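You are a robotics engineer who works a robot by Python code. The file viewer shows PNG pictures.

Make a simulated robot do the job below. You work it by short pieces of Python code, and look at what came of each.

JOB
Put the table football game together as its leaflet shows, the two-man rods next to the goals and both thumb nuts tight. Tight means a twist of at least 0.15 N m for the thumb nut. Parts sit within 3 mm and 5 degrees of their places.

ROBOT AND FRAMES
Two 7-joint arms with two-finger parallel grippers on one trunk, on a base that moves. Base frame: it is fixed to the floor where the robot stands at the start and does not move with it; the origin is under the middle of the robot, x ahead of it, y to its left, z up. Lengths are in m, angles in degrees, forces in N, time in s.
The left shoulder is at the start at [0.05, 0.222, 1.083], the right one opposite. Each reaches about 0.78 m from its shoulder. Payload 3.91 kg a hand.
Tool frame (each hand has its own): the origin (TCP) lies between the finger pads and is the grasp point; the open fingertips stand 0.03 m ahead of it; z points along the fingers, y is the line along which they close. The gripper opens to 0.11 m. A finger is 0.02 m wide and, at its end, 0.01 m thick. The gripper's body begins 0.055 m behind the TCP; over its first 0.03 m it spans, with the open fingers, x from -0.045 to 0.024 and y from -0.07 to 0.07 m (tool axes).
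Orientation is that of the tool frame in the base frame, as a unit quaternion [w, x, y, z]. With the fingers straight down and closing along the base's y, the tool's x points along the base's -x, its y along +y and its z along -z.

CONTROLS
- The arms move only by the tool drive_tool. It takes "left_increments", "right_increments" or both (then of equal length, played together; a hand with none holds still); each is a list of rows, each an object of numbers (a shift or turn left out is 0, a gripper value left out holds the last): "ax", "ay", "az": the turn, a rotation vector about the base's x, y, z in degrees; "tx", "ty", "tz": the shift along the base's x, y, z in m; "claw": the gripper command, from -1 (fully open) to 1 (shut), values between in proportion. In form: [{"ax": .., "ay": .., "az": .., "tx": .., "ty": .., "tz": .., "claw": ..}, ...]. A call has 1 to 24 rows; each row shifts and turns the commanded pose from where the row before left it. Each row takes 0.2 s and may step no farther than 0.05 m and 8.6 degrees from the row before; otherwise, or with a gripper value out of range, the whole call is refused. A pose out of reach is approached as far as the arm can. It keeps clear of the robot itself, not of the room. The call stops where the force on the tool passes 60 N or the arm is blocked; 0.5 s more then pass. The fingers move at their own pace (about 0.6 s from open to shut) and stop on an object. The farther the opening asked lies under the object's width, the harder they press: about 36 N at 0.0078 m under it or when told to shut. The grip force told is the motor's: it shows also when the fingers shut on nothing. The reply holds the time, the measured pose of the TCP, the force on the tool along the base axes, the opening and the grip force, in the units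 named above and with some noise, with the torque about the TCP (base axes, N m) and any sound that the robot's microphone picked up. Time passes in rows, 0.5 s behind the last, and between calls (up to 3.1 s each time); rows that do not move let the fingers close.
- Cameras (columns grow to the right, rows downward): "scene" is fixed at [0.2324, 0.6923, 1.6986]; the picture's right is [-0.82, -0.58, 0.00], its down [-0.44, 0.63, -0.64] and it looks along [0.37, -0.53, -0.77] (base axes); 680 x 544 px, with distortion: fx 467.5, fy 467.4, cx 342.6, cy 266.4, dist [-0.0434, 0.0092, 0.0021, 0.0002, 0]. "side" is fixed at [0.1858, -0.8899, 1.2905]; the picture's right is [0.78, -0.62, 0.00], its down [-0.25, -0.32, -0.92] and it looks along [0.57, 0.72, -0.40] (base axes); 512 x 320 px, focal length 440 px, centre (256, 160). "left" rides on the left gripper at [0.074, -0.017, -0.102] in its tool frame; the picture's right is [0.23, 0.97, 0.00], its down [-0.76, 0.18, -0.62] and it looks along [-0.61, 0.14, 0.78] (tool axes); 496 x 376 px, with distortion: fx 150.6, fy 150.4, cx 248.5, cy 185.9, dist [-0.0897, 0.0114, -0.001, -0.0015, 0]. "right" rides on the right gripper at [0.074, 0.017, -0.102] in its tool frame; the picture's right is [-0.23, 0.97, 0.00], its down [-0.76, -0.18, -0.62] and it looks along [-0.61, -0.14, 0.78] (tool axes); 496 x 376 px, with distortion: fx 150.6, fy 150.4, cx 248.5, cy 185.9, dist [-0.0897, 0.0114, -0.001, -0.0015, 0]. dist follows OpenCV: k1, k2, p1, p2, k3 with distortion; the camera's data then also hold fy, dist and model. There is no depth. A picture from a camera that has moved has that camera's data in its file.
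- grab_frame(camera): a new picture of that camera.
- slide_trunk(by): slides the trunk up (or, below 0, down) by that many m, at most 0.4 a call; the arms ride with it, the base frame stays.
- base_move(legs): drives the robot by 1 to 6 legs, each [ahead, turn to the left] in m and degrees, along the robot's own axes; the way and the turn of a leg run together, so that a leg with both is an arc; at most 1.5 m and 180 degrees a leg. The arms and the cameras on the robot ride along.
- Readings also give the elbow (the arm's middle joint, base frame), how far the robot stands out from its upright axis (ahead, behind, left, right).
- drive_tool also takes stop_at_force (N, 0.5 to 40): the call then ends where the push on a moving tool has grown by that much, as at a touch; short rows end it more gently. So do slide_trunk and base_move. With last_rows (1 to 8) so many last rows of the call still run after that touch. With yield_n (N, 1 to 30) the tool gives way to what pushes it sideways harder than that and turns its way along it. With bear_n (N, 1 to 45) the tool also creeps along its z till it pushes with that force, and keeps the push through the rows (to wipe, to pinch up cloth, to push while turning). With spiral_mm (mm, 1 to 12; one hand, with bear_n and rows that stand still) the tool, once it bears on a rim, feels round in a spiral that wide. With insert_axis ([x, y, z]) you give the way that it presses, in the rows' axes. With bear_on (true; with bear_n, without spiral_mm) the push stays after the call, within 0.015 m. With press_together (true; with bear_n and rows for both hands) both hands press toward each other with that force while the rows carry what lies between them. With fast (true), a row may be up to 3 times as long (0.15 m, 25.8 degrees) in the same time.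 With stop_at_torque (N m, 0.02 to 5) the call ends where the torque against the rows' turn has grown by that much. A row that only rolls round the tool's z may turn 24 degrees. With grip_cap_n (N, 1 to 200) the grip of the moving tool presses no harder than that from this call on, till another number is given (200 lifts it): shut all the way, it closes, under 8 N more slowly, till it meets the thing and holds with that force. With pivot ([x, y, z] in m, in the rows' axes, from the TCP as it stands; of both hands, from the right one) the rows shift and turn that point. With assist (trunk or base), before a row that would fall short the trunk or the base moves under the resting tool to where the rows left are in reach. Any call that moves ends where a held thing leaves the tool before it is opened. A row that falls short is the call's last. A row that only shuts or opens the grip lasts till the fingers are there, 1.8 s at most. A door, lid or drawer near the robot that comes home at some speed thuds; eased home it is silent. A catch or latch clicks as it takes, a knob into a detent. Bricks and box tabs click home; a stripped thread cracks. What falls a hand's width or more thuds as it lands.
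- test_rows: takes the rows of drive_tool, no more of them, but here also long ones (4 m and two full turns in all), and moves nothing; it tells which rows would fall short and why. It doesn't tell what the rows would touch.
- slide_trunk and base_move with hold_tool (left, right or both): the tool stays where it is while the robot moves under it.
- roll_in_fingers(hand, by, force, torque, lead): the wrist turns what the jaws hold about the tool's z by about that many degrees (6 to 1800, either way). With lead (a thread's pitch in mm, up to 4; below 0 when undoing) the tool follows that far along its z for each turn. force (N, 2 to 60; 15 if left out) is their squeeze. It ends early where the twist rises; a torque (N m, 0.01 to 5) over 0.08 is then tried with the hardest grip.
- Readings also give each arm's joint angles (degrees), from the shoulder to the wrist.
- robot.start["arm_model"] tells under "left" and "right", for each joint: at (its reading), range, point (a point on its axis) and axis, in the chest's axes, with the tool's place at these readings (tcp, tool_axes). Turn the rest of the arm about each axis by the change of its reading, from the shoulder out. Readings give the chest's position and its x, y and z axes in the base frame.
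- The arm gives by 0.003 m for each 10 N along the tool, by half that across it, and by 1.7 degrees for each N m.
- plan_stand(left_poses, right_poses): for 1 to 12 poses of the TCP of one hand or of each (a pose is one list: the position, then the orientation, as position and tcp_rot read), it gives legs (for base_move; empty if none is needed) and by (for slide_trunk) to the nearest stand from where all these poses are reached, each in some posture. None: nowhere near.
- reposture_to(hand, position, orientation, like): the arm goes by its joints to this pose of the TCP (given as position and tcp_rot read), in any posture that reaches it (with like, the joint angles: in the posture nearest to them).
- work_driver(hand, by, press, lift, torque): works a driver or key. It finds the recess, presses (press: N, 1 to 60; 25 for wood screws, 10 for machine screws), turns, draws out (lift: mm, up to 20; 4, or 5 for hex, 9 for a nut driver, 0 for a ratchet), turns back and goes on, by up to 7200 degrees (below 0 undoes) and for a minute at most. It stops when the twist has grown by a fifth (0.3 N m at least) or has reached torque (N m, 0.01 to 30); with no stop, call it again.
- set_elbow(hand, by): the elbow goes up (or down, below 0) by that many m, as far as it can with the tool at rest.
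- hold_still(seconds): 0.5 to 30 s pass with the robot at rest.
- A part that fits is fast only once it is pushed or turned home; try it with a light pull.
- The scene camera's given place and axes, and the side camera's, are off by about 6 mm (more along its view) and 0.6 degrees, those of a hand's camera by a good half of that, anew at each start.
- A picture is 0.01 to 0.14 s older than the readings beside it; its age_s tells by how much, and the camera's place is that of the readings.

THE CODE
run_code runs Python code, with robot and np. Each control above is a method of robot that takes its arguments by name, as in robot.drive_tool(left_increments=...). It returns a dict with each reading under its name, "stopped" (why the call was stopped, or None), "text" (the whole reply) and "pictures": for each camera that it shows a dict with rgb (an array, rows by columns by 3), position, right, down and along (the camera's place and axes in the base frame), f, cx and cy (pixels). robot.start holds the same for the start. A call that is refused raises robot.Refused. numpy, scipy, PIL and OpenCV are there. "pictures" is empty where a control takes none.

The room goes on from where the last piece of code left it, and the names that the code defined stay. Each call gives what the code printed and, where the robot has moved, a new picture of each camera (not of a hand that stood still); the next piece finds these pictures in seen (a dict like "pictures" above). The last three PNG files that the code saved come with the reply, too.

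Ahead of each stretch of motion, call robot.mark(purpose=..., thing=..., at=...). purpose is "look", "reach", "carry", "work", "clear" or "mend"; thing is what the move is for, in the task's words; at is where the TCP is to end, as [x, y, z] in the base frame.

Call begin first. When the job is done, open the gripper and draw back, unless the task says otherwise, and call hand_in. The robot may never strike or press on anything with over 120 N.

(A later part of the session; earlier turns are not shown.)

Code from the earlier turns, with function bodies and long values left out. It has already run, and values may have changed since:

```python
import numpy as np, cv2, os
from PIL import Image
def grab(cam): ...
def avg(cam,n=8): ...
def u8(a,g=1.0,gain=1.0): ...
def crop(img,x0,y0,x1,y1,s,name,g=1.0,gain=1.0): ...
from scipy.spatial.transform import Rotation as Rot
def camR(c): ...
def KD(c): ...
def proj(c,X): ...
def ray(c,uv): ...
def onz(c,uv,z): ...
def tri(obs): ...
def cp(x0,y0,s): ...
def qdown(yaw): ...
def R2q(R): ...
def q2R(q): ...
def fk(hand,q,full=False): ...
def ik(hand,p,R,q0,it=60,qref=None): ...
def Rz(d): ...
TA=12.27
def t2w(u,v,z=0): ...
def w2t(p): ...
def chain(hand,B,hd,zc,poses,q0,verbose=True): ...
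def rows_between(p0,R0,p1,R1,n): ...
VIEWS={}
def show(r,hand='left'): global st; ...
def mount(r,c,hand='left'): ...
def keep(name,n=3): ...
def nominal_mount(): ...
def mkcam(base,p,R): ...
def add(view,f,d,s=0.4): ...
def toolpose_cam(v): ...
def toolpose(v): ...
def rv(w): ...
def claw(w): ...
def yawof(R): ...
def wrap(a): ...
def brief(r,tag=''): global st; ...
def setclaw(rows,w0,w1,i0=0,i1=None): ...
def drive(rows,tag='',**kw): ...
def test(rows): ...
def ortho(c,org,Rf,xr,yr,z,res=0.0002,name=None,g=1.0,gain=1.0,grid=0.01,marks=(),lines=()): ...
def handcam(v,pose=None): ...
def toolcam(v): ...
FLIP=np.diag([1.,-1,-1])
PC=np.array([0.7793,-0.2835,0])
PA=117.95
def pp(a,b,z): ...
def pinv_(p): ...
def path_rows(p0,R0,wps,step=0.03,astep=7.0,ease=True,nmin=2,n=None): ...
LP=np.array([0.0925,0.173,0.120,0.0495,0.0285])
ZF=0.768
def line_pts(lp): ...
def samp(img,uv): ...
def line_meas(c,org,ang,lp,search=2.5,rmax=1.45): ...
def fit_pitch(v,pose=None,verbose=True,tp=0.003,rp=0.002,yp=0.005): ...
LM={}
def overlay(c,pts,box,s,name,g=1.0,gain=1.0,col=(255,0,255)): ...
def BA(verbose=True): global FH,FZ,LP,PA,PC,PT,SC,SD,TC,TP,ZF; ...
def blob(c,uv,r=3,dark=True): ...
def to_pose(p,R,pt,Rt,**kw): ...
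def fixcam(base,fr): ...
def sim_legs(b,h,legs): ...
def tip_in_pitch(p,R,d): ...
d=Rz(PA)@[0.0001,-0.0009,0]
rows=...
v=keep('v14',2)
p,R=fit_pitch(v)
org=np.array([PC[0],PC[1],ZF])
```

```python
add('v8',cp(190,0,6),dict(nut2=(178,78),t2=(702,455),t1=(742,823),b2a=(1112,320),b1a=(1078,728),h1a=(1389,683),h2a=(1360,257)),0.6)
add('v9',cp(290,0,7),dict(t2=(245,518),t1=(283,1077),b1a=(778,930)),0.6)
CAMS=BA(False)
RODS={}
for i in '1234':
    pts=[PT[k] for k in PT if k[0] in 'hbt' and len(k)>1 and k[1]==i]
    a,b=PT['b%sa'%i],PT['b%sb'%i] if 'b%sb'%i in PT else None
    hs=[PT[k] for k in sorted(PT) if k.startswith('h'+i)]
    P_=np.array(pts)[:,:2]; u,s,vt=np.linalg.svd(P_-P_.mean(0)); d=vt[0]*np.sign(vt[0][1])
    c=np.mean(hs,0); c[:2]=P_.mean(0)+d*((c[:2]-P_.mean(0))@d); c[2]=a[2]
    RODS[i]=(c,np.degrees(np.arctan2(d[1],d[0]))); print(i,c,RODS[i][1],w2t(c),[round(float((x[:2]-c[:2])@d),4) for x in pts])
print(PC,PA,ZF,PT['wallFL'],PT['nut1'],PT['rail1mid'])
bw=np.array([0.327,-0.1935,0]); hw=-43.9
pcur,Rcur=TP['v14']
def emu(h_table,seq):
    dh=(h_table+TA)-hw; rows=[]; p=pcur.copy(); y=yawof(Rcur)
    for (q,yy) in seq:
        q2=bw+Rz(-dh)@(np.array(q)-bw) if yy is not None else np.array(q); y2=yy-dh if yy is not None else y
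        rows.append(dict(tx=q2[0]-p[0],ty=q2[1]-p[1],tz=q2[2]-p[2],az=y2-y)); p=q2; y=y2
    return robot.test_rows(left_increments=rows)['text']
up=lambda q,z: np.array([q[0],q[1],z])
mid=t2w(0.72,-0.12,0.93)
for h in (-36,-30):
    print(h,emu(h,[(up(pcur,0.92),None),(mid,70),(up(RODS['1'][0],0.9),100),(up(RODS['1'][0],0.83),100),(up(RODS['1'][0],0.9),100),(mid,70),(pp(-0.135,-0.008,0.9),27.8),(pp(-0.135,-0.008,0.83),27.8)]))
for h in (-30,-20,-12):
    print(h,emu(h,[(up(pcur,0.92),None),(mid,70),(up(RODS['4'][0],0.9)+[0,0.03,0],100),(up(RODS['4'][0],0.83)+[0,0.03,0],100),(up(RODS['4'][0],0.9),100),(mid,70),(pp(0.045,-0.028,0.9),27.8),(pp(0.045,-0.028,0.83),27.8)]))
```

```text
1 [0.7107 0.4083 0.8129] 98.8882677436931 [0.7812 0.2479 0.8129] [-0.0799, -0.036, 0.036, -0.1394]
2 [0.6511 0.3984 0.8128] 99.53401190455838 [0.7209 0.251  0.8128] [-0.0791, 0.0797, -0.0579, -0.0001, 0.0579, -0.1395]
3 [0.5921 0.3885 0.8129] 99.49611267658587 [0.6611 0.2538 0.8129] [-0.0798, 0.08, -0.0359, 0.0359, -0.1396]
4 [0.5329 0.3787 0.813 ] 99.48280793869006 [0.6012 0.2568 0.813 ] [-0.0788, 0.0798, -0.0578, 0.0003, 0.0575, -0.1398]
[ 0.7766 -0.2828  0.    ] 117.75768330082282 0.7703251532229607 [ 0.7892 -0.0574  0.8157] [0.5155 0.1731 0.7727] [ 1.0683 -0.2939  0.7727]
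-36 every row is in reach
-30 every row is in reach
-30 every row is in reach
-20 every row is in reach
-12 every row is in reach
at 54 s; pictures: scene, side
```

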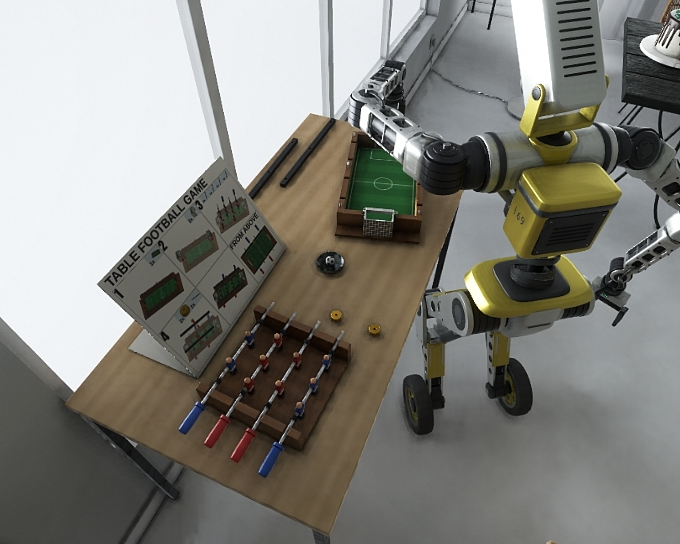

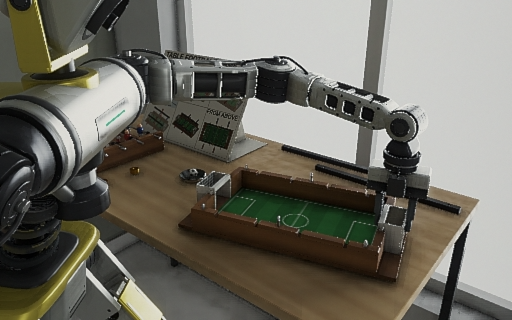

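```python
p,R=TP['v14']
robot.mark(purpose='clear',thing='second goal',at=[p[0],p[1],0.92])
rows=[dict(claw=claw(0.062)),dict(tz=0.002)]+path_rows(p+[0,0,0.002],None,[(p+[-0.002,0.004,0.045],None),(p+[-0.03,0.04,0.085],None)],step=0.025)
drive(rows)
c,ya=RODS['1']; ya=99.4
g=c+Rz(ya)@[0.006,0,0]
robot.mark(purpose='reach',thing='blue two-man rod',at=[g[0],g[1],0.831])
r=brief(robot.base_move(legs=[[0,24]]))
v=keep('v15',1); p,R=toolpose(v); print(w2t(p))
def rel(R,Rt): return np.degrees(Rot.from_matrix(Rt@R.T).as_rotvec())
w=rel(R,qdown(ya))
rows=path_rows(p,None,[(t2w(0.765,-0.12,0.925),w*0.6),(t2w(0.775,0.15,0.90),w),(up(g,0.875),w)],step=0.04)
setclaw(rows,0.062,0.03,0,8); print(len(rows))
if not r['stopped'] and test(rows): drive(rows)
v=keep('v16',2); p,R=toolpose(v); print(p,yawof(R),R[:,2])
ortho(handcam(v),[g[0],g[1],0],Rz(ya),(-0.11,0.14),(-0.04,0.08),0.8129,0.00017,'a.png',0.9,grid=0.01)
```

```text
t 56.8 stopped None p [0.8432, -0.4241, 0.923] yaw 27.77 z [ 0.0039 -0.0073] F [-0.9, -0.5, 0.4] M [-0.03, 0.0, -0.04] w 0.0623 gf 0.1 q [95.7, 34.4, -93.9, 77.6, 94.6, -90.0, -65.3] base [0.327, -0.1935, -43.9] chest z 1.0846
   >> stops so far: 1
 t 58.5 stopped None p [0.8923, -0.1919, 0.923] yaw 51.85 z [ 0.0017 -0.0036] F [0.3, 0.0, 0.4] M [-0.01, 0.01, 0.0] w 0.0623 gf 0.1 q [95.7, 34.5, -93.8, 77.6, 94.6, -90.1, -65.4] base [0.3262, -0.1916, -19.7] chest z 1.0846
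   >> stops so far: 1
[ 0.8313 -0.3776  0.9226]
18
test: every row is in reach
 t 62.4 stopped None p [0.7085, 0.4155, 0.8761] yaw 99.33 z [ 0.0018 -0.0041] F [0.3, -0.8, 0.7] M [-0.01, -0.01, -0.03] w 0.0301 gf 0.0 q [96.8, 114.9, -95.8, 74.7, 87.3, -89.5, -100.8] base [0.3263, -0.1916, -19.7] chest z 1.083
   >> stops so far: 1
[0.7092 0.415  0.8759] 99.36965402195032 [ 0.0025 -0.0028 -1.    ]
at 62 s; pictures: scene, right, left, side, a.png
```

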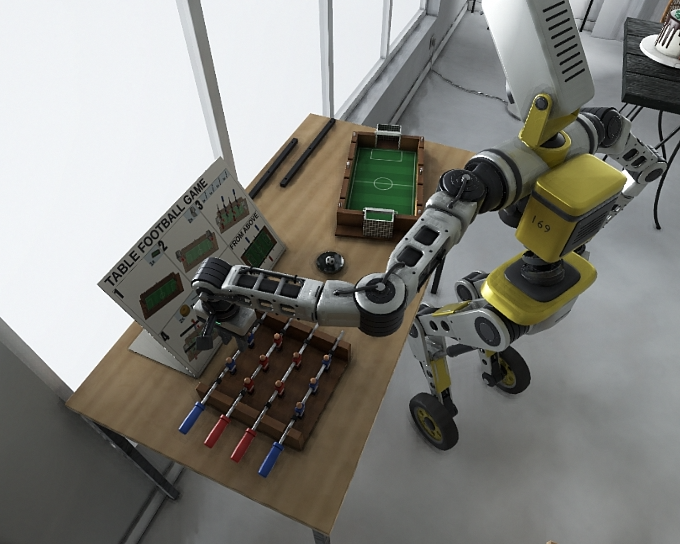

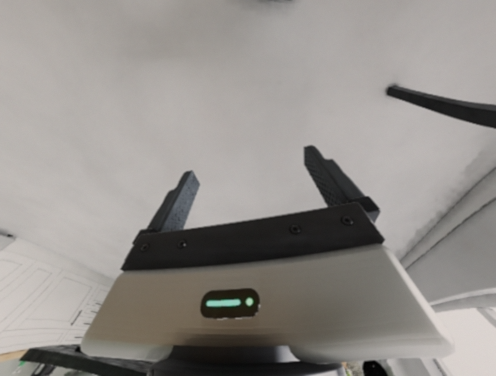

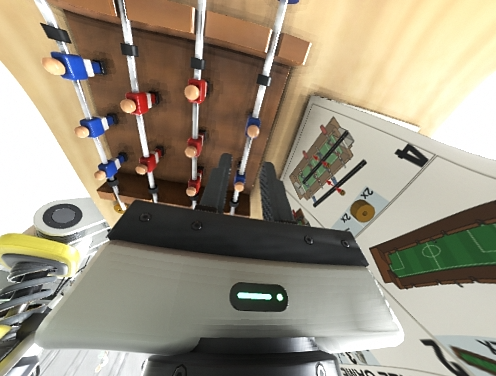

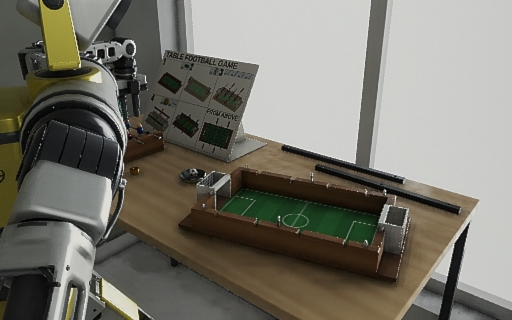

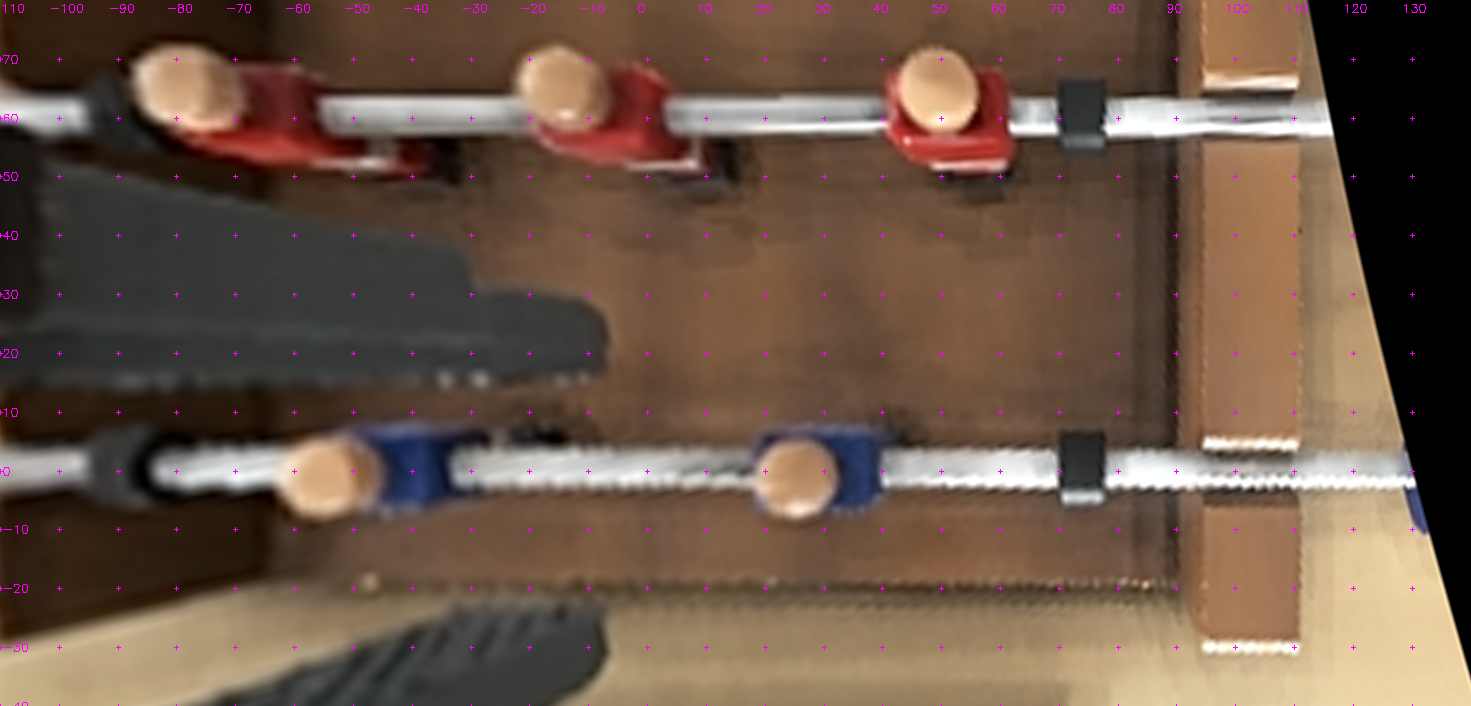

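```python
tgt=up(g+Rz(ya)@[0,0.0006,0],0.8305)
rows=to_pose(p,R,tgt,qdown(ya),step=0.02); setclaw(rows,0.03,0.02); rows+=[dict(claw=1.0)]
drive(rows,grip_cap_n=32)
v=keep('v17',2); p,R=toolpose(v); print(p,yawof(R),R[:,2])
ortho(toolcam(v),[0,0,0],FLIP,(-0.08,0.13),(-0.04,0.04),-(p[2]-0.8129),0.00014,'a.png',0.9,grid=0.01)
# leaflet plane
cs=[tri([(SC,a),(SD,b)])[0] for a,b in[((97.3,283.5),(165.3,50)),((220.5,156.5),(259,65)),((286,249),(227.5,162))]]
ex=cs[1]-cs[0]; ey=cs[1]-cs[2]; W_,H_=np.linalg.norm(ex),np.linalg.norm(ey); ex/=W_; ey-=ex*(ey@ex); ey/=np.linalg.norm(ey); RL=np.stack([ex,ey,np.cross(ex,ey)],1); OL=cs[0]-ey*H_
ortho(handcam(VIEWS['v16']),OL,RL,(0,0.22),(0,0.2),0,0.0002,'b.png',0.8,1.3,grid=0)
ortho(handcam(VIEWS['v3']),OL,RL,(0.1,0.42),(0,0.22),0,0.00025,'c.png',0.8,1.3,grid=0)
```

```text
t 64.4 stopped None p [0.7081, 0.4145, 0.8299] yaw 99.49 z [-0.0033  0.0054] F [-0.9, 0.3, -0.7] M [0.0, -0.02, 0.02] w 0.0046 gf 35.9 q [101.2, 114.3, -107.3, 73.5, 87.2, -81.9, -100.6] base [0.3263, -0.1916, -19.7] chest z 1.0875
   >> stops so far: 1
[0.7087 0.4144 0.8291] 99.46388420530239 [-0.0039  0.0056 -1.    ]
at 64 s; pictures: scene, left, side, a.png, b.png, c.png
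```

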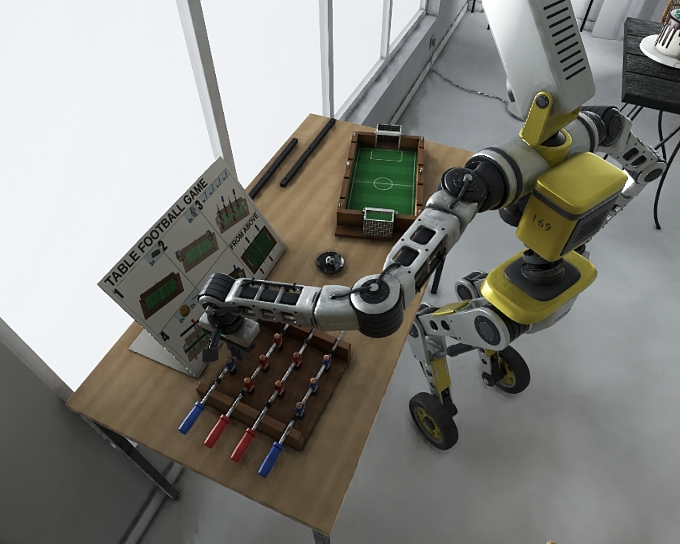

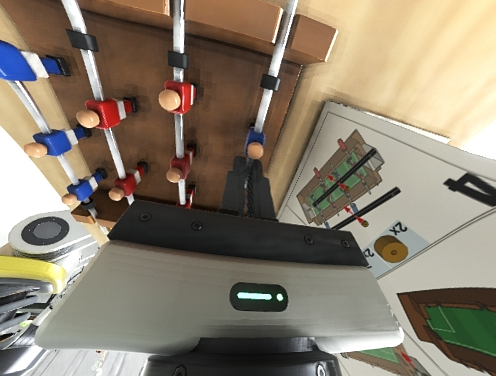

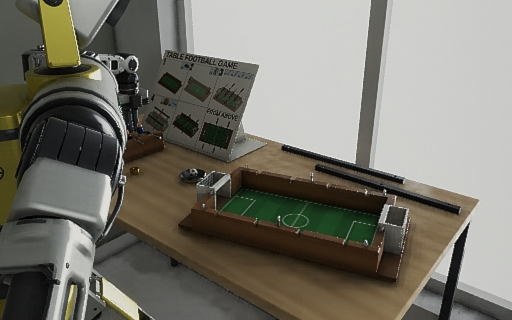

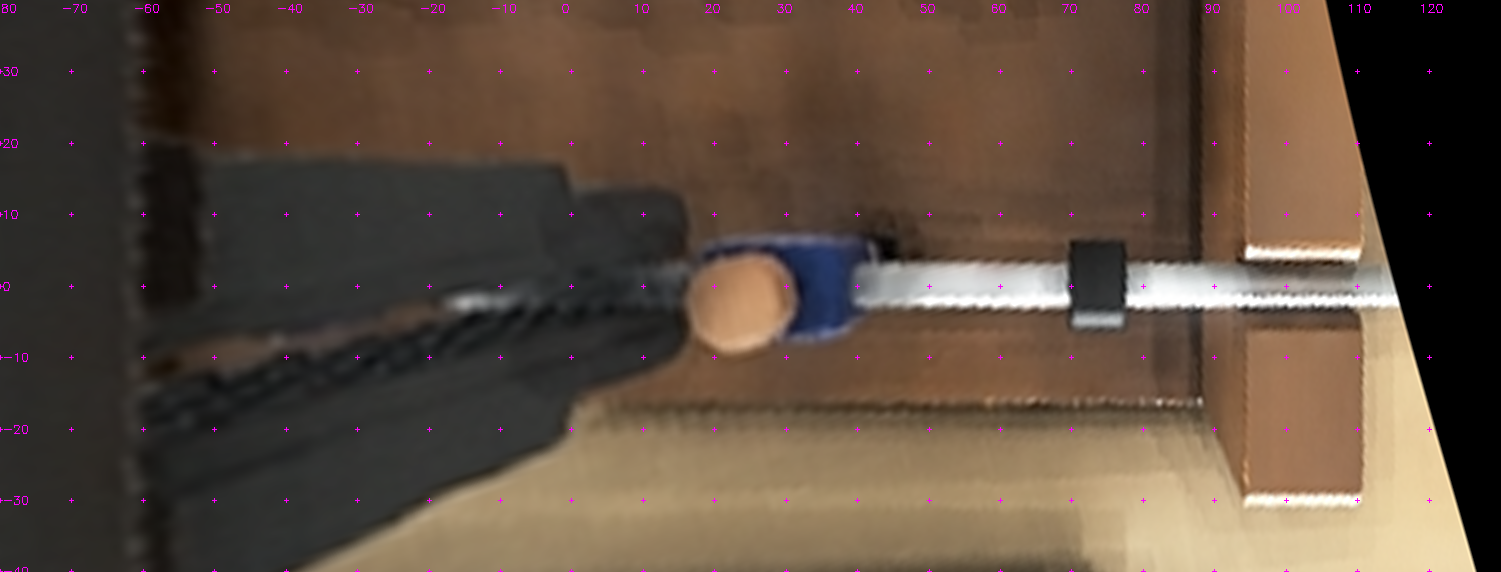

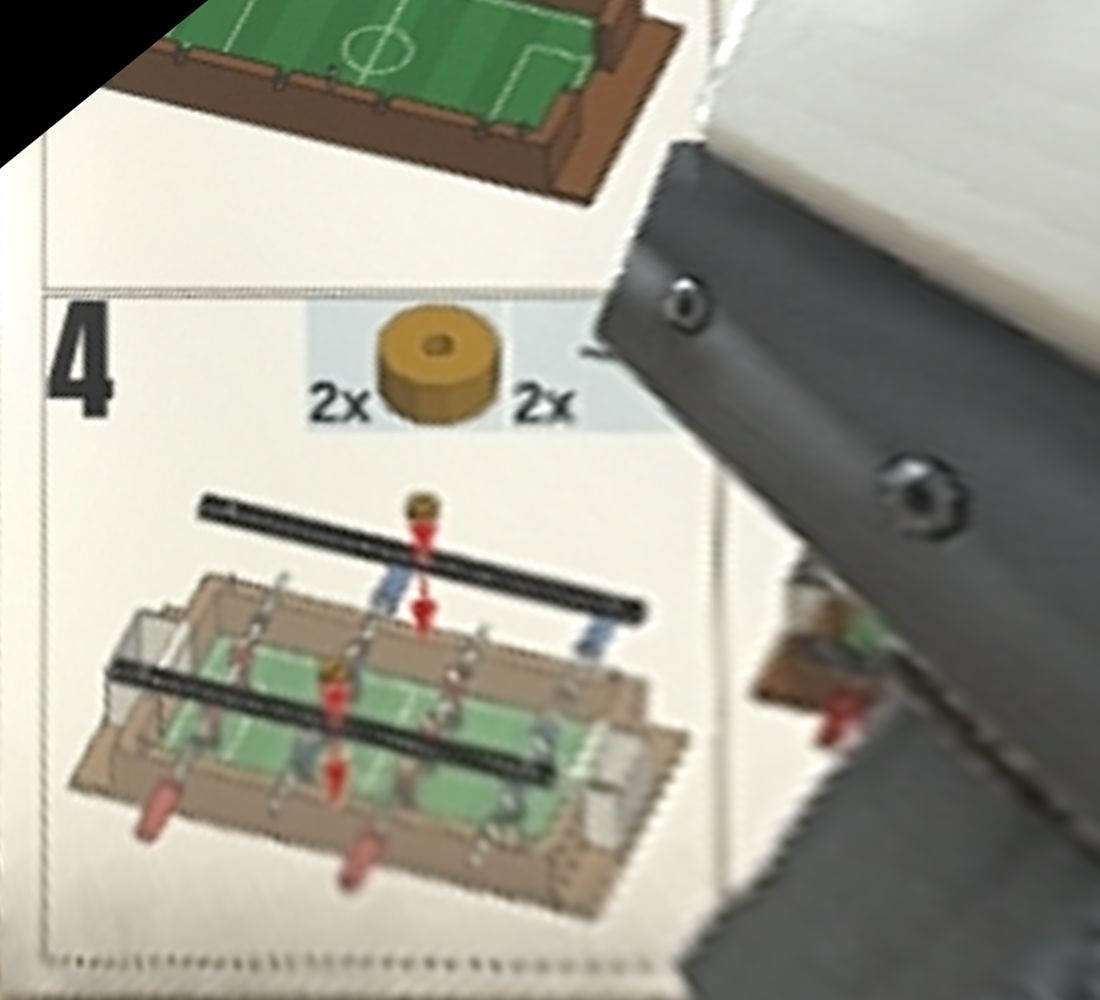

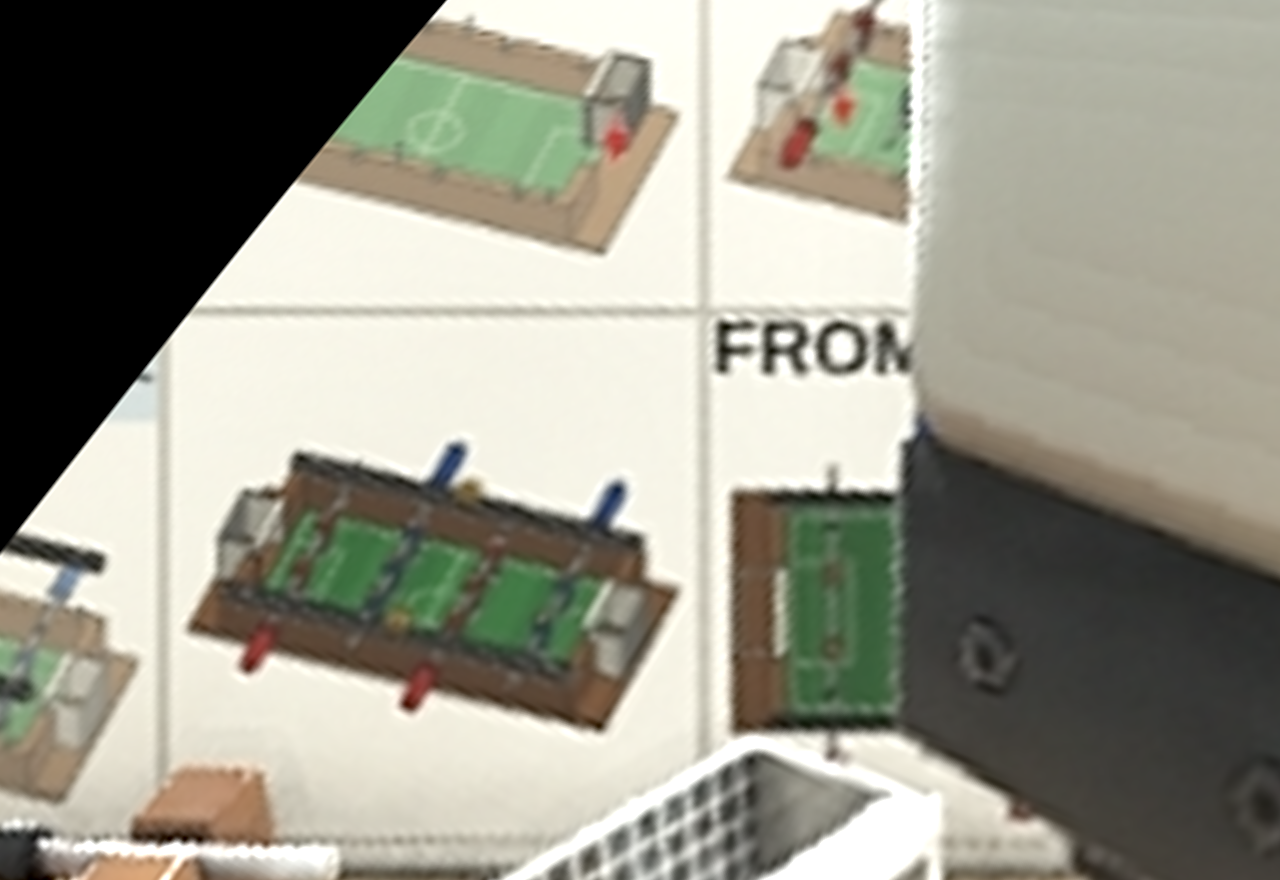

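```python
RC=rv(np.array([0.0028,0.0025,0]))@qdown(99.45); print(RC[:,2])
def rodcarry(p,Rc,a,bg,dyaw,zh=0.850,zc=0.925):
    Rt=qdown(yawof(Rc)+dyaw); tilt=np.degrees(Rot.from_matrix(qdown(yawof(Rc))@Rc.T).as_rotvec())
    W=lambda f:np.degrees(Rot.from_matrix(Rz(dyaw*f)@rv(np.radians(tilt))).as_rotvec())
    tgt=pp(a,bg,zh); pt=w2t(p); tt=w2t(tgt)
    um=max(0.70,(pt[0]+tt[0])/2-0.02)
    wps=[(p+[0,0,0.03],(0,0,0)),(t2w(pt[0]*0.8+um*0.2,pt[1]-0.05,zc-0.01),W(0.0)),(t2w(um,pt[1]*0.45+tt[1]*0.55,zc),W(0.45)),(t2w(tt[0],tt[1]+0.025,zc-0.008),W(0.97)),(up(tgt,zh+0.03),W(1)),(tgt,W(1))]
    return wps,Rt
def run_path(p,wps,step=0.045,astep=8,w0=None,w1=None,ci=(0,None),**kw):
    rows=path_rows(p,None,wps,step=step,astep=astep)
    if w1 is not None: setclaw(rows,w0,w1,*ci)
    print('rows',len(rows))
    chunks=[rows] if len(rows)<=24 else None
    assert chunks, len(rows)
    if not test(rows): return None
    return drive(rows,**kw)
wps,Rt=rodcarry(p,RC,-0.135,-0.006,(PA-90)-99.45)
robot.mark(purpose='carry',thing='blue two-man rod',at=list(pp(-0.135,-0.006,0.830)))
r=run_path(p,wps,step=0.046)
if r: RC=Rt
v=keep('v18',2); p,R=fit_pitch(v)
```

```text
[-0.0025  0.0028 -1.    ]
rows 23
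test: every row is in reach
 t 69.5 stopped None p [0.8478, -0.4008, 0.8511] yaw 27.54 z [-0.0034 -0.0029] F [-0.2, 0.4, -1.3] M [-0.04, 0.09, -0.04] w 0.0049 gf 35.5 q [87.0, -6.1, -94.2, 39.1, 91.4, -85.2, -87.3] base [0.3263, -0.1916, -19.7] chest z 1.0816
   >> stops so far: 1
fit n 223 rms 0.14 corr [-0.96  0.59  0.55 -0.76 -1.13 -0.59] sd [0.08 0.08 0.11 0.68 0.77 0.38] | tool in pitch [-137.44   -6.9   852.56] yaw rel -90.23 tilt(pitch ax) deg [-0.15  0.24]
at 69 s; pictures: scene, left, side
```

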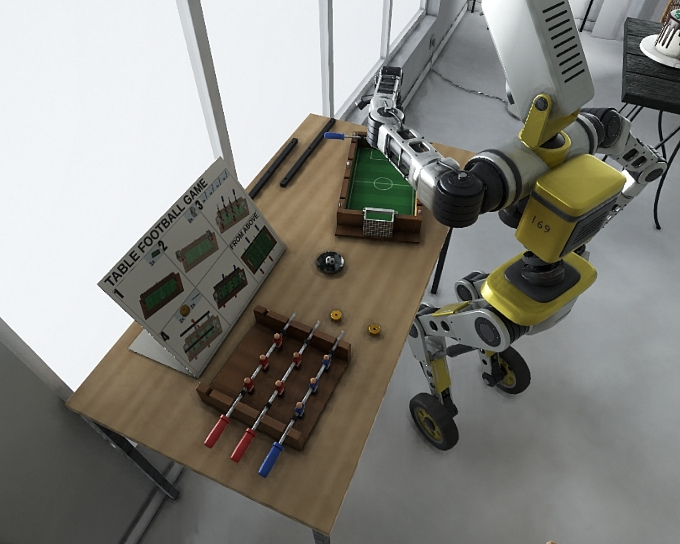

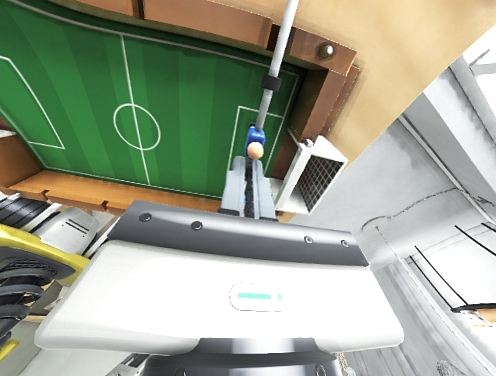

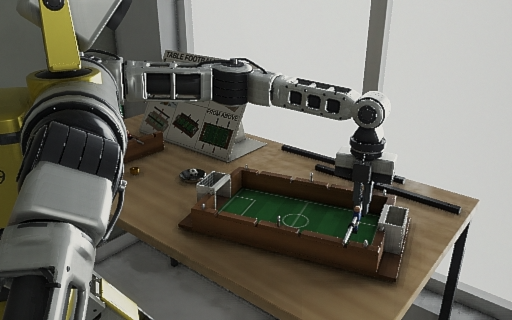

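```python
line_meas.__defaults__=(2.5,1.1)
ZW=ZF+0.047
def rodview(v,a,side,zrod=0.0165):
    p,R=v['pose']; c=handcam(v,(p,R))
    yr=(-0.125,-0.03) if side<0 else (0.03,0.125)
    A=ortho(c,[PC[0],PC[1],0],Rz(PA),(a-0.03,a+0.03),yr,ZW,0.0001,None,0.9,grid=0.005)
    B=ortho(c,[PC[0],PC[1],0],Rz(PA),(a-0.03,a+0.03),yr,p[2]-zrod,0.0001,None,0.9,grid=0.005)
    Image.fromarray(np.hstack([A,B])).save('a.png')
p,R=fit_pitch(v); rodview(v,-0.135,-1)
print([tip_in_pitch(p,R,(x,-0.0002,0.0165)) for x in(0.102,0,-0.114)])
ortho(toolcam(v),[0,0,0],FLIP,(-0.03,0.13),(-0.02,0.02),-0.0162,0.00011,'b.png',0.9,grid=0.005);
```

```text
fit n 180 rms 0.14 corr [-0.98  0.38  0.4   1.27 -1.17 -0.86] sd [0.09 0.13 0.14 1.16 0.86 0.56] | tool in pitch [-137.62   -6.79  852.41] yaw rel -90.25 tilt(pitch ax) deg [-0.05  0.18]
[array([-137.87, -108.74,  835.58]), array([-137.43,   -6.74,  835.91]), array([-136.94,  107.26,  836.27])]
at 69 s; pictures: a.png, b.png
```

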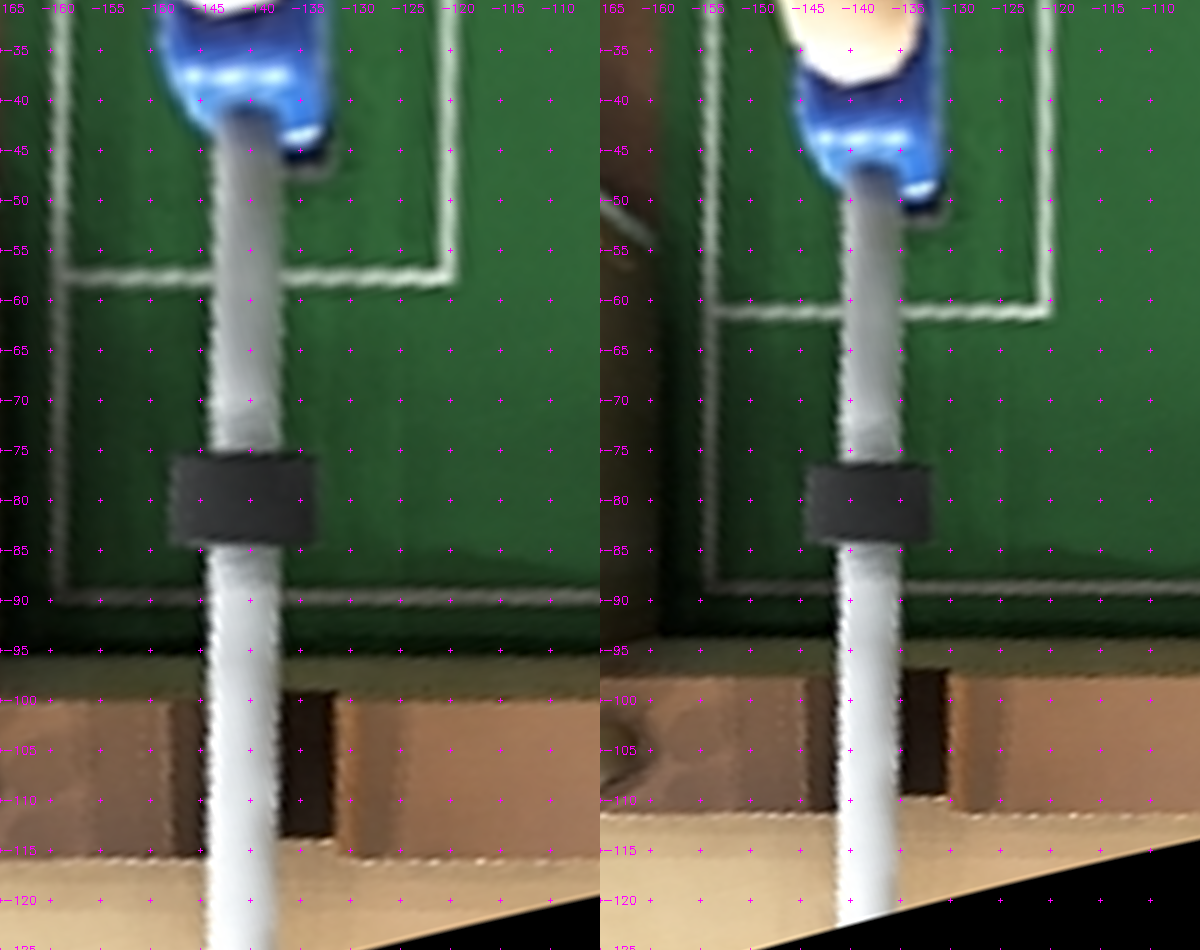

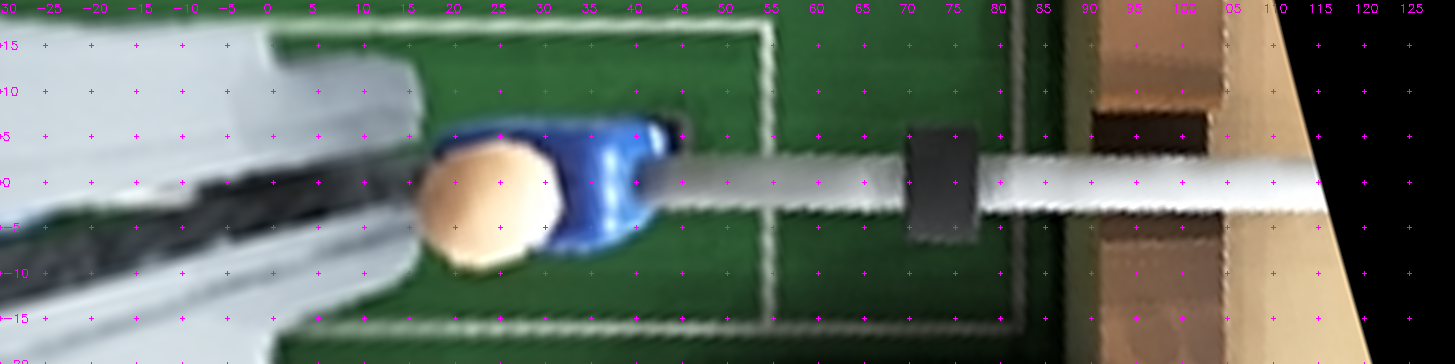

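```python
def lower(da,db,dyaw,dz,force=4,fine=0.008):
    """shift in pitch axes during the first rows, then down with a force stop"""
    global RC
    d=Rz(PA)@[da,db,0]
    rows=[dict(tx=d[0]*0.6,ty=d[1]*0.6,tz=-0.003,az=dyaw*0.6),dict(tx=d[0]*0.4,ty=d[1]*0.4,tz=-0.004,az=dyaw*0.4)]
    rest=dz-0.007-fine/2; n=max(1,int(np.ceil(rest/0.0045))); rows+=[dict(tz=-rest/n)]*n+[dict(tz=-0.002)]*int(round(fine/0.002))
    RC=Rz(dyaw)@RC
    return drive(rows,stop_at_force=force)
r=lower(0.0025,0.0005,0.25,0.024)
v=keep('v19',2); p,R=fit_pitch(v); rodview(v,-0.135,-1)
D5,_=avg('side',2); crop(D5['rgb'],310,170,420,275,10,'b.png',0.8,1.5)
```

```text
t 71.7 stopped stopped in row 9 (left hand): the force on the tool changed by as much as was asked; the commanded pose now lies on the row's line, as far along as the tool got p [0.8453, -0.3987, 0.8297] yaw 27.88 z [ 0.0063 -0.0005] F [0.4, -0.1, 0.9] M [0.03, 0.01, -0.02] w 0.0049 gf 35.2 q [84.8, -5.4, -94.8, 40.9, 89.6, -83.1, -85.7] base [0.3263, -0.1916, -19.7] chest z 1.0815
   >> stops so far: 1
   >> stopped in row 9 (left hand): the force on the tool changed by as much as was asked; the commanded pose now lies on the row's line, as far along as the tool got
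fit n 161 rms 0.13 corr [-0.88 -0.19  0.45  0.04 -1.76  0.66] sd [0.07 0.1  0.12 1.05 0.82 0.53] | tool in pitch [-134.12   -6.05  829.99] yaw rel -89.85 tilt(pitch ax) deg [-0.17 -0.42]
at 72 s; pictures: scene, left, side, a.png, b.png
```

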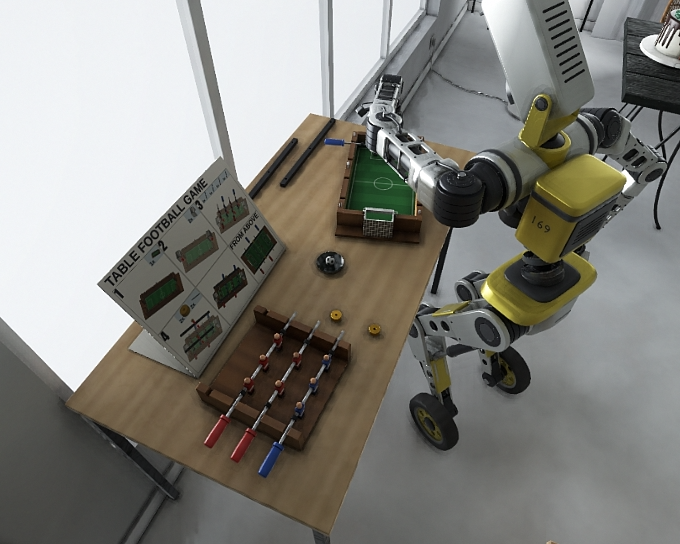

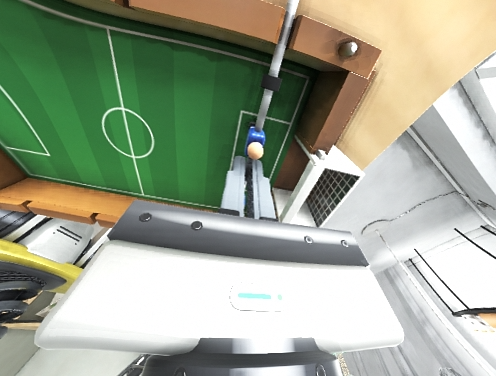

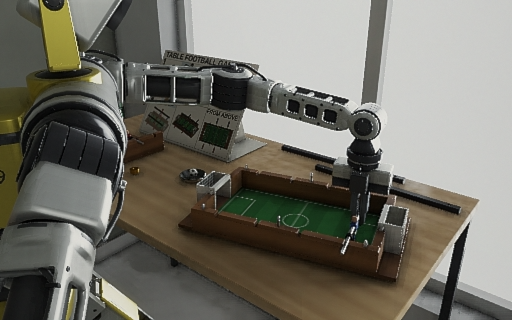

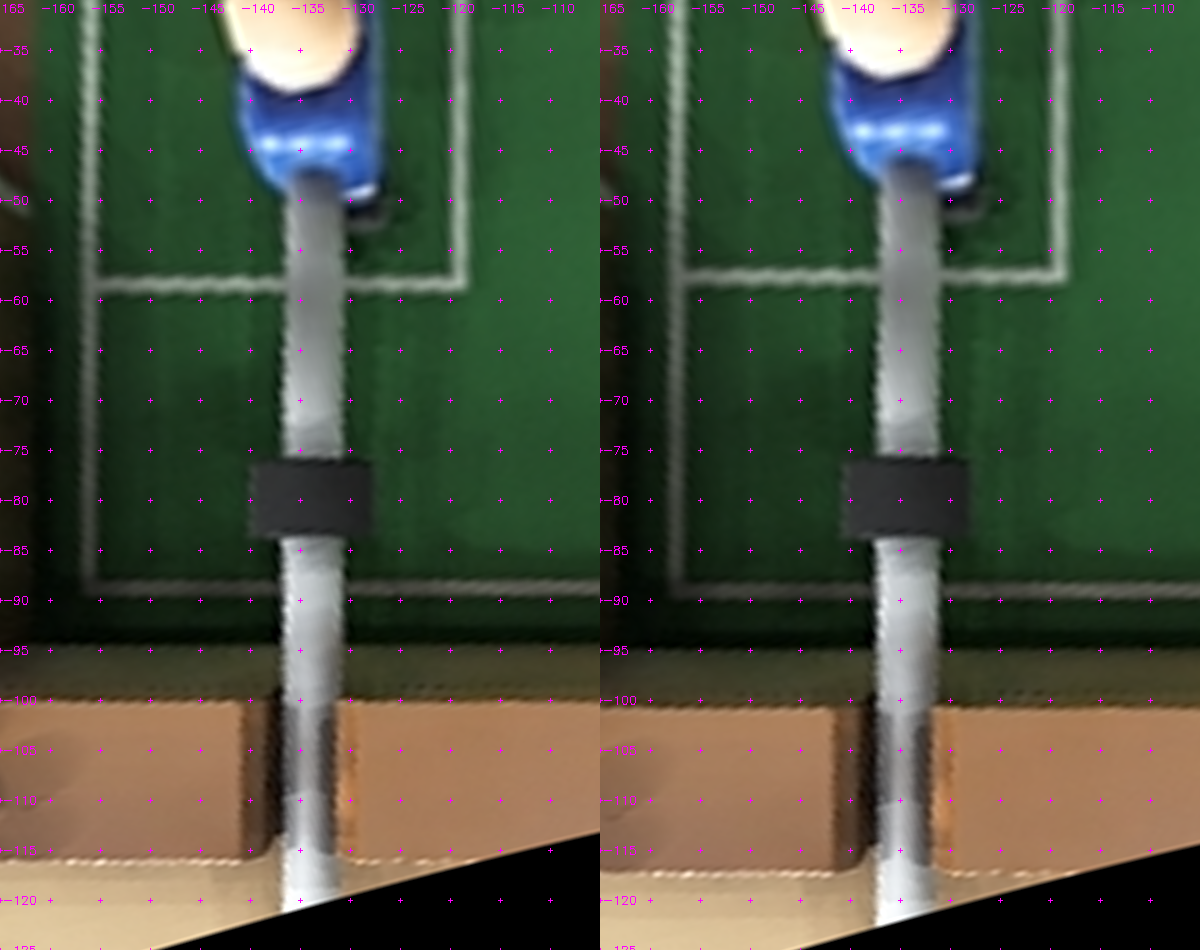

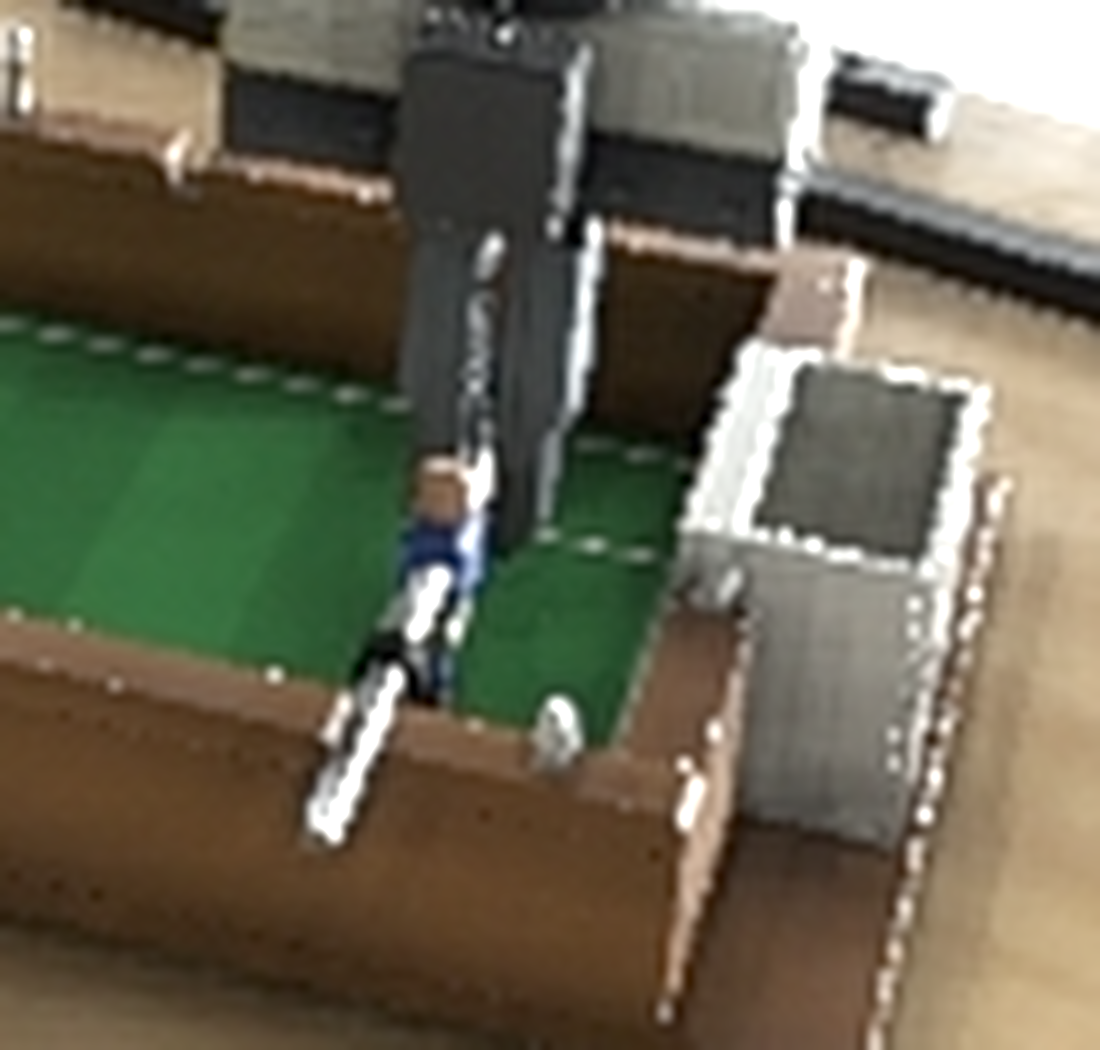

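```python
def fetch(p,key,off,ty,name,dyaw=None):
    """let go, rise, go to hover over a rack rod; ty = tool x azimuth"""
    global RC
    c,_=RODS[key]; g=c+Rz(99.5)@[off,0,0]
    robot.mark(purpose='clear',thing='rod just placed',at=[p[0],p[1],0.89])
    drive([dict(claw=claw(0.024))])
    if dyaw is None: dyaw=wrap(ty-yawof(RC))
    W=lambda f:(0,0,dyaw*f); pt=w2t(p); gt=w2t(g); um=max(0.70,(pt[0]+gt[0])/2-0.02)
    wps=[(p+[0,0,0.032],W(0)),(t2w(pt[0],pt[1]+0.04,0.89),W(0.05)),(t2w(um,(pt[1]+gt[1])/2,0.905),W(0.55)),(t2w(gt[0]*0.85+um*0.15,gt[1]-0.05,0.89),W(0.97)),(up(g,0.872),W(1))]
    robot.mark(purpose='reach',thing=name,at=[g[0],g[1],0.830])
    r=run_path(p,wps,step=0.046,w0=0.024,w1=0.03,ci=(3,4))
    if r: RC=Rz(dyaw)@RC
    return g
p,R=v['pose']
g=fetch(p,'2',0.029,99.5,'red three-man rod')
v=keep('v20',2); p,R=toolpose(v); print(p,yawof(R),R[:,2])
ortho(handcam(v),[g[0],g[1],0],Rz(99.5),(-0.11,0.14),(-0.04,0.04),0.8129,0.00017,'a.png',0.9,grid=0.01);
```

```text
t 72.2 stopped None p [0.844, -0.398, 0.8284] yaw 27.88 z [-0.001  -0.0044] F [-0.9, -0.3, -0.4] M [-0.02, 0.03, 0.01] w 0.0235 gf 0.1 q [84.7, -5.0, -94.6, 41.4, 89.8, -83.1, -85.7] base [0.3263, -0.1916, -19.7] chest z 1.0816
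   >> stops so far: 1
rows 22
test: every row is in reach
 t 77.1 stopped None p [0.644, 0.429, 0.8716] yaw 99.33 z [-0.0002  0.0028] F [-0.4, -0.2, 1.2] M [0.0, 0.03, 0.0] w 0.0299 gf 0.0 q [95.0, 125.3, -94.9, 80.9, 87.2, -88.7, -105.0] base [0.3263, -0.1916, -19.7] chest z 1.0821
   >> stops so far: 1
[0.6452 0.4288 0.8706] 99.43093368616466 [ 0.0001  0.003  -1.    ]
at 77 s; pictures: scene, left, side, a.png
```

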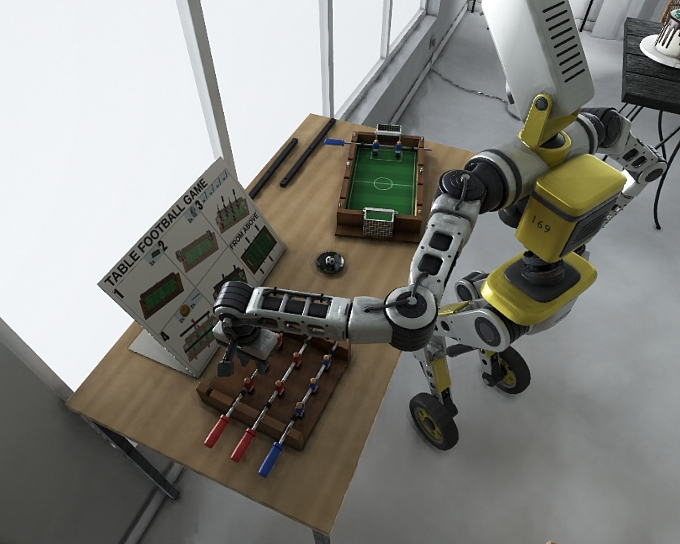

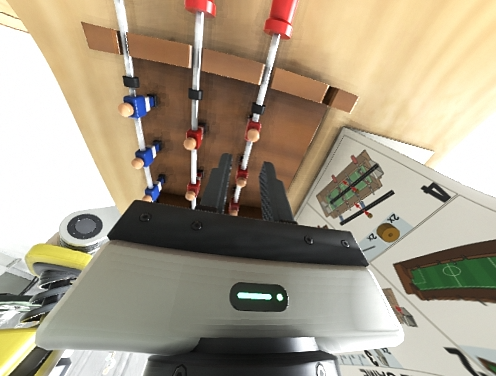

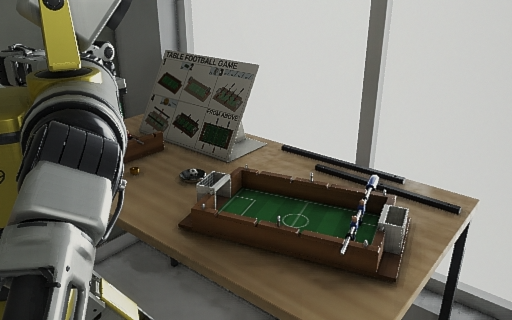

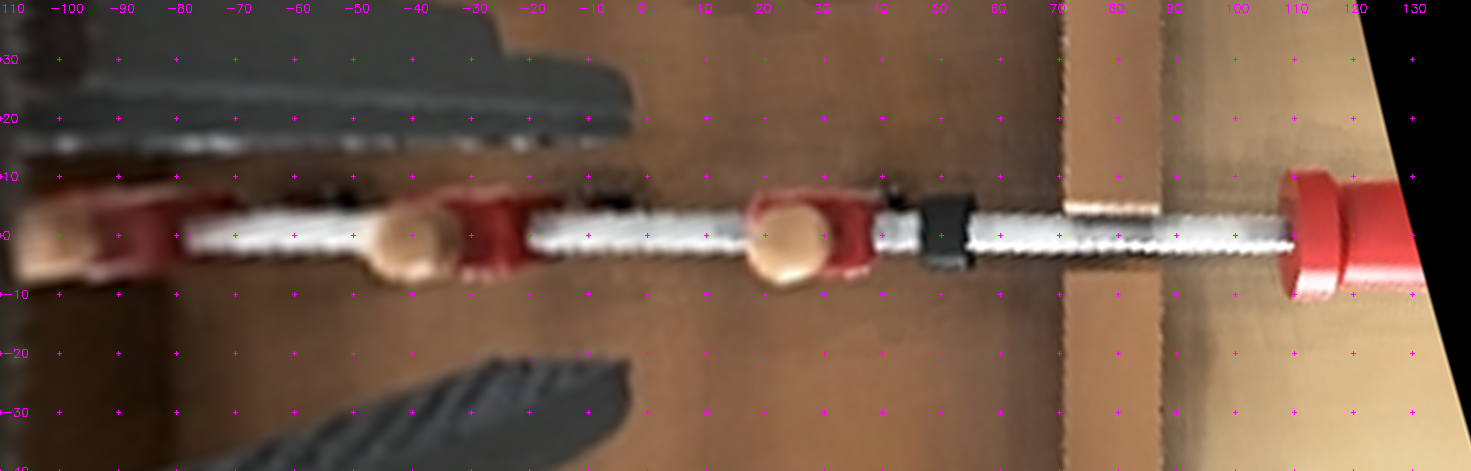

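```python
def grasp_rod(p,g,dy=0.0004):
    tgt=up(g+Rz(99.5)@[0,dy,0],0.8303)
    rows=path_rows(p,None,[(tgt,None)],step=0.02); setclaw(rows,0.03,0.02); rows+=[dict(claw=1.0)]
    r=drive(rows,grip_cap_n=32)
    return r,(0.0035<r['left_gripper_width']<0.007 and not r['stopped'])
r,ok=grasp_rod(p,g)
v=keep('v21',1); p,R=toolpose(v); zr=p[2]-0.8129; print(p,zr)
if ok:
    wps,Rt=rodcarry(p,RC,-0.045,0.029,wrap(PA+90-yawof(RC)))
    robot.mark(purpose='carry',thing='red three-man rod',at=list(pp(-0.045,0.029,0.830)))
    r=run_path(p,wps,step=0.046)
    if r: RC=Rt
    v=keep('v22',2); p,R=fit_pitch(v); rodview(v,-0.045,1,zr)
    print([tip_in_pitch(p,R,(x,0,zr)) for x in(0.079,0,-0.137)])
    ortho(toolcam(v),[0,0,0],FLIP,(-0.03,0.13),(-0.02,0.02),-zr,0.00011,'b.png',0.9,grid=0.005);
```

```text
t 79.0 stopped None p [0.6455, 0.426, 0.8309] yaw 99.33 z [-0.0002  0.0028] F [-0.5, 0.5, 0.0] M [0.0, 0.02, 0.02] w 0.005 gf 36.3 q [99.4, 125.2, -103.5, 80.4, 85.5, -83.3, -104.7] base [0.3263, -0.1916, -19.7] chest z 1.0849
   >> stops so far: 1
[0.6458 0.4259 0.8312] 0.018267600617599022
rows 22
test: every row is in reach
 t 83.9 stopped None p [0.7705, -0.3375, 0.8495] yaw -152.23 z [-0.0019 -0.0005] F [0.7, 0.0, -1.1] M [0.01, -0.06, 0.0] w 0.005 gf 36.2 q [86.1, 14.0, -92.7, 82.5, 86.8, -85.9, 116.3] base [0.3263, -0.1916, -19.7] chest z 1.0818
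   >> stops so far: 1
fit n 242 rms 0.08 corr [-1.67 -0.24  0.72 -0.15  1.   -0.34] sd [0.08 0.08 0.08 0.6  0.79 0.3 ] | tool in pitch [-44.82  31.76 849.87] yaw rel 89.96 tilt(pitch ax) deg [0.02 0.1 ]
[array([-44.77, 110.79, 831.74]), array([-44.82,  31.79, 831.6 ]), array([ -44.9 , -105.21,  831.36])]
at 84 s; pictures: scene, left, side, a.png, b.png
```

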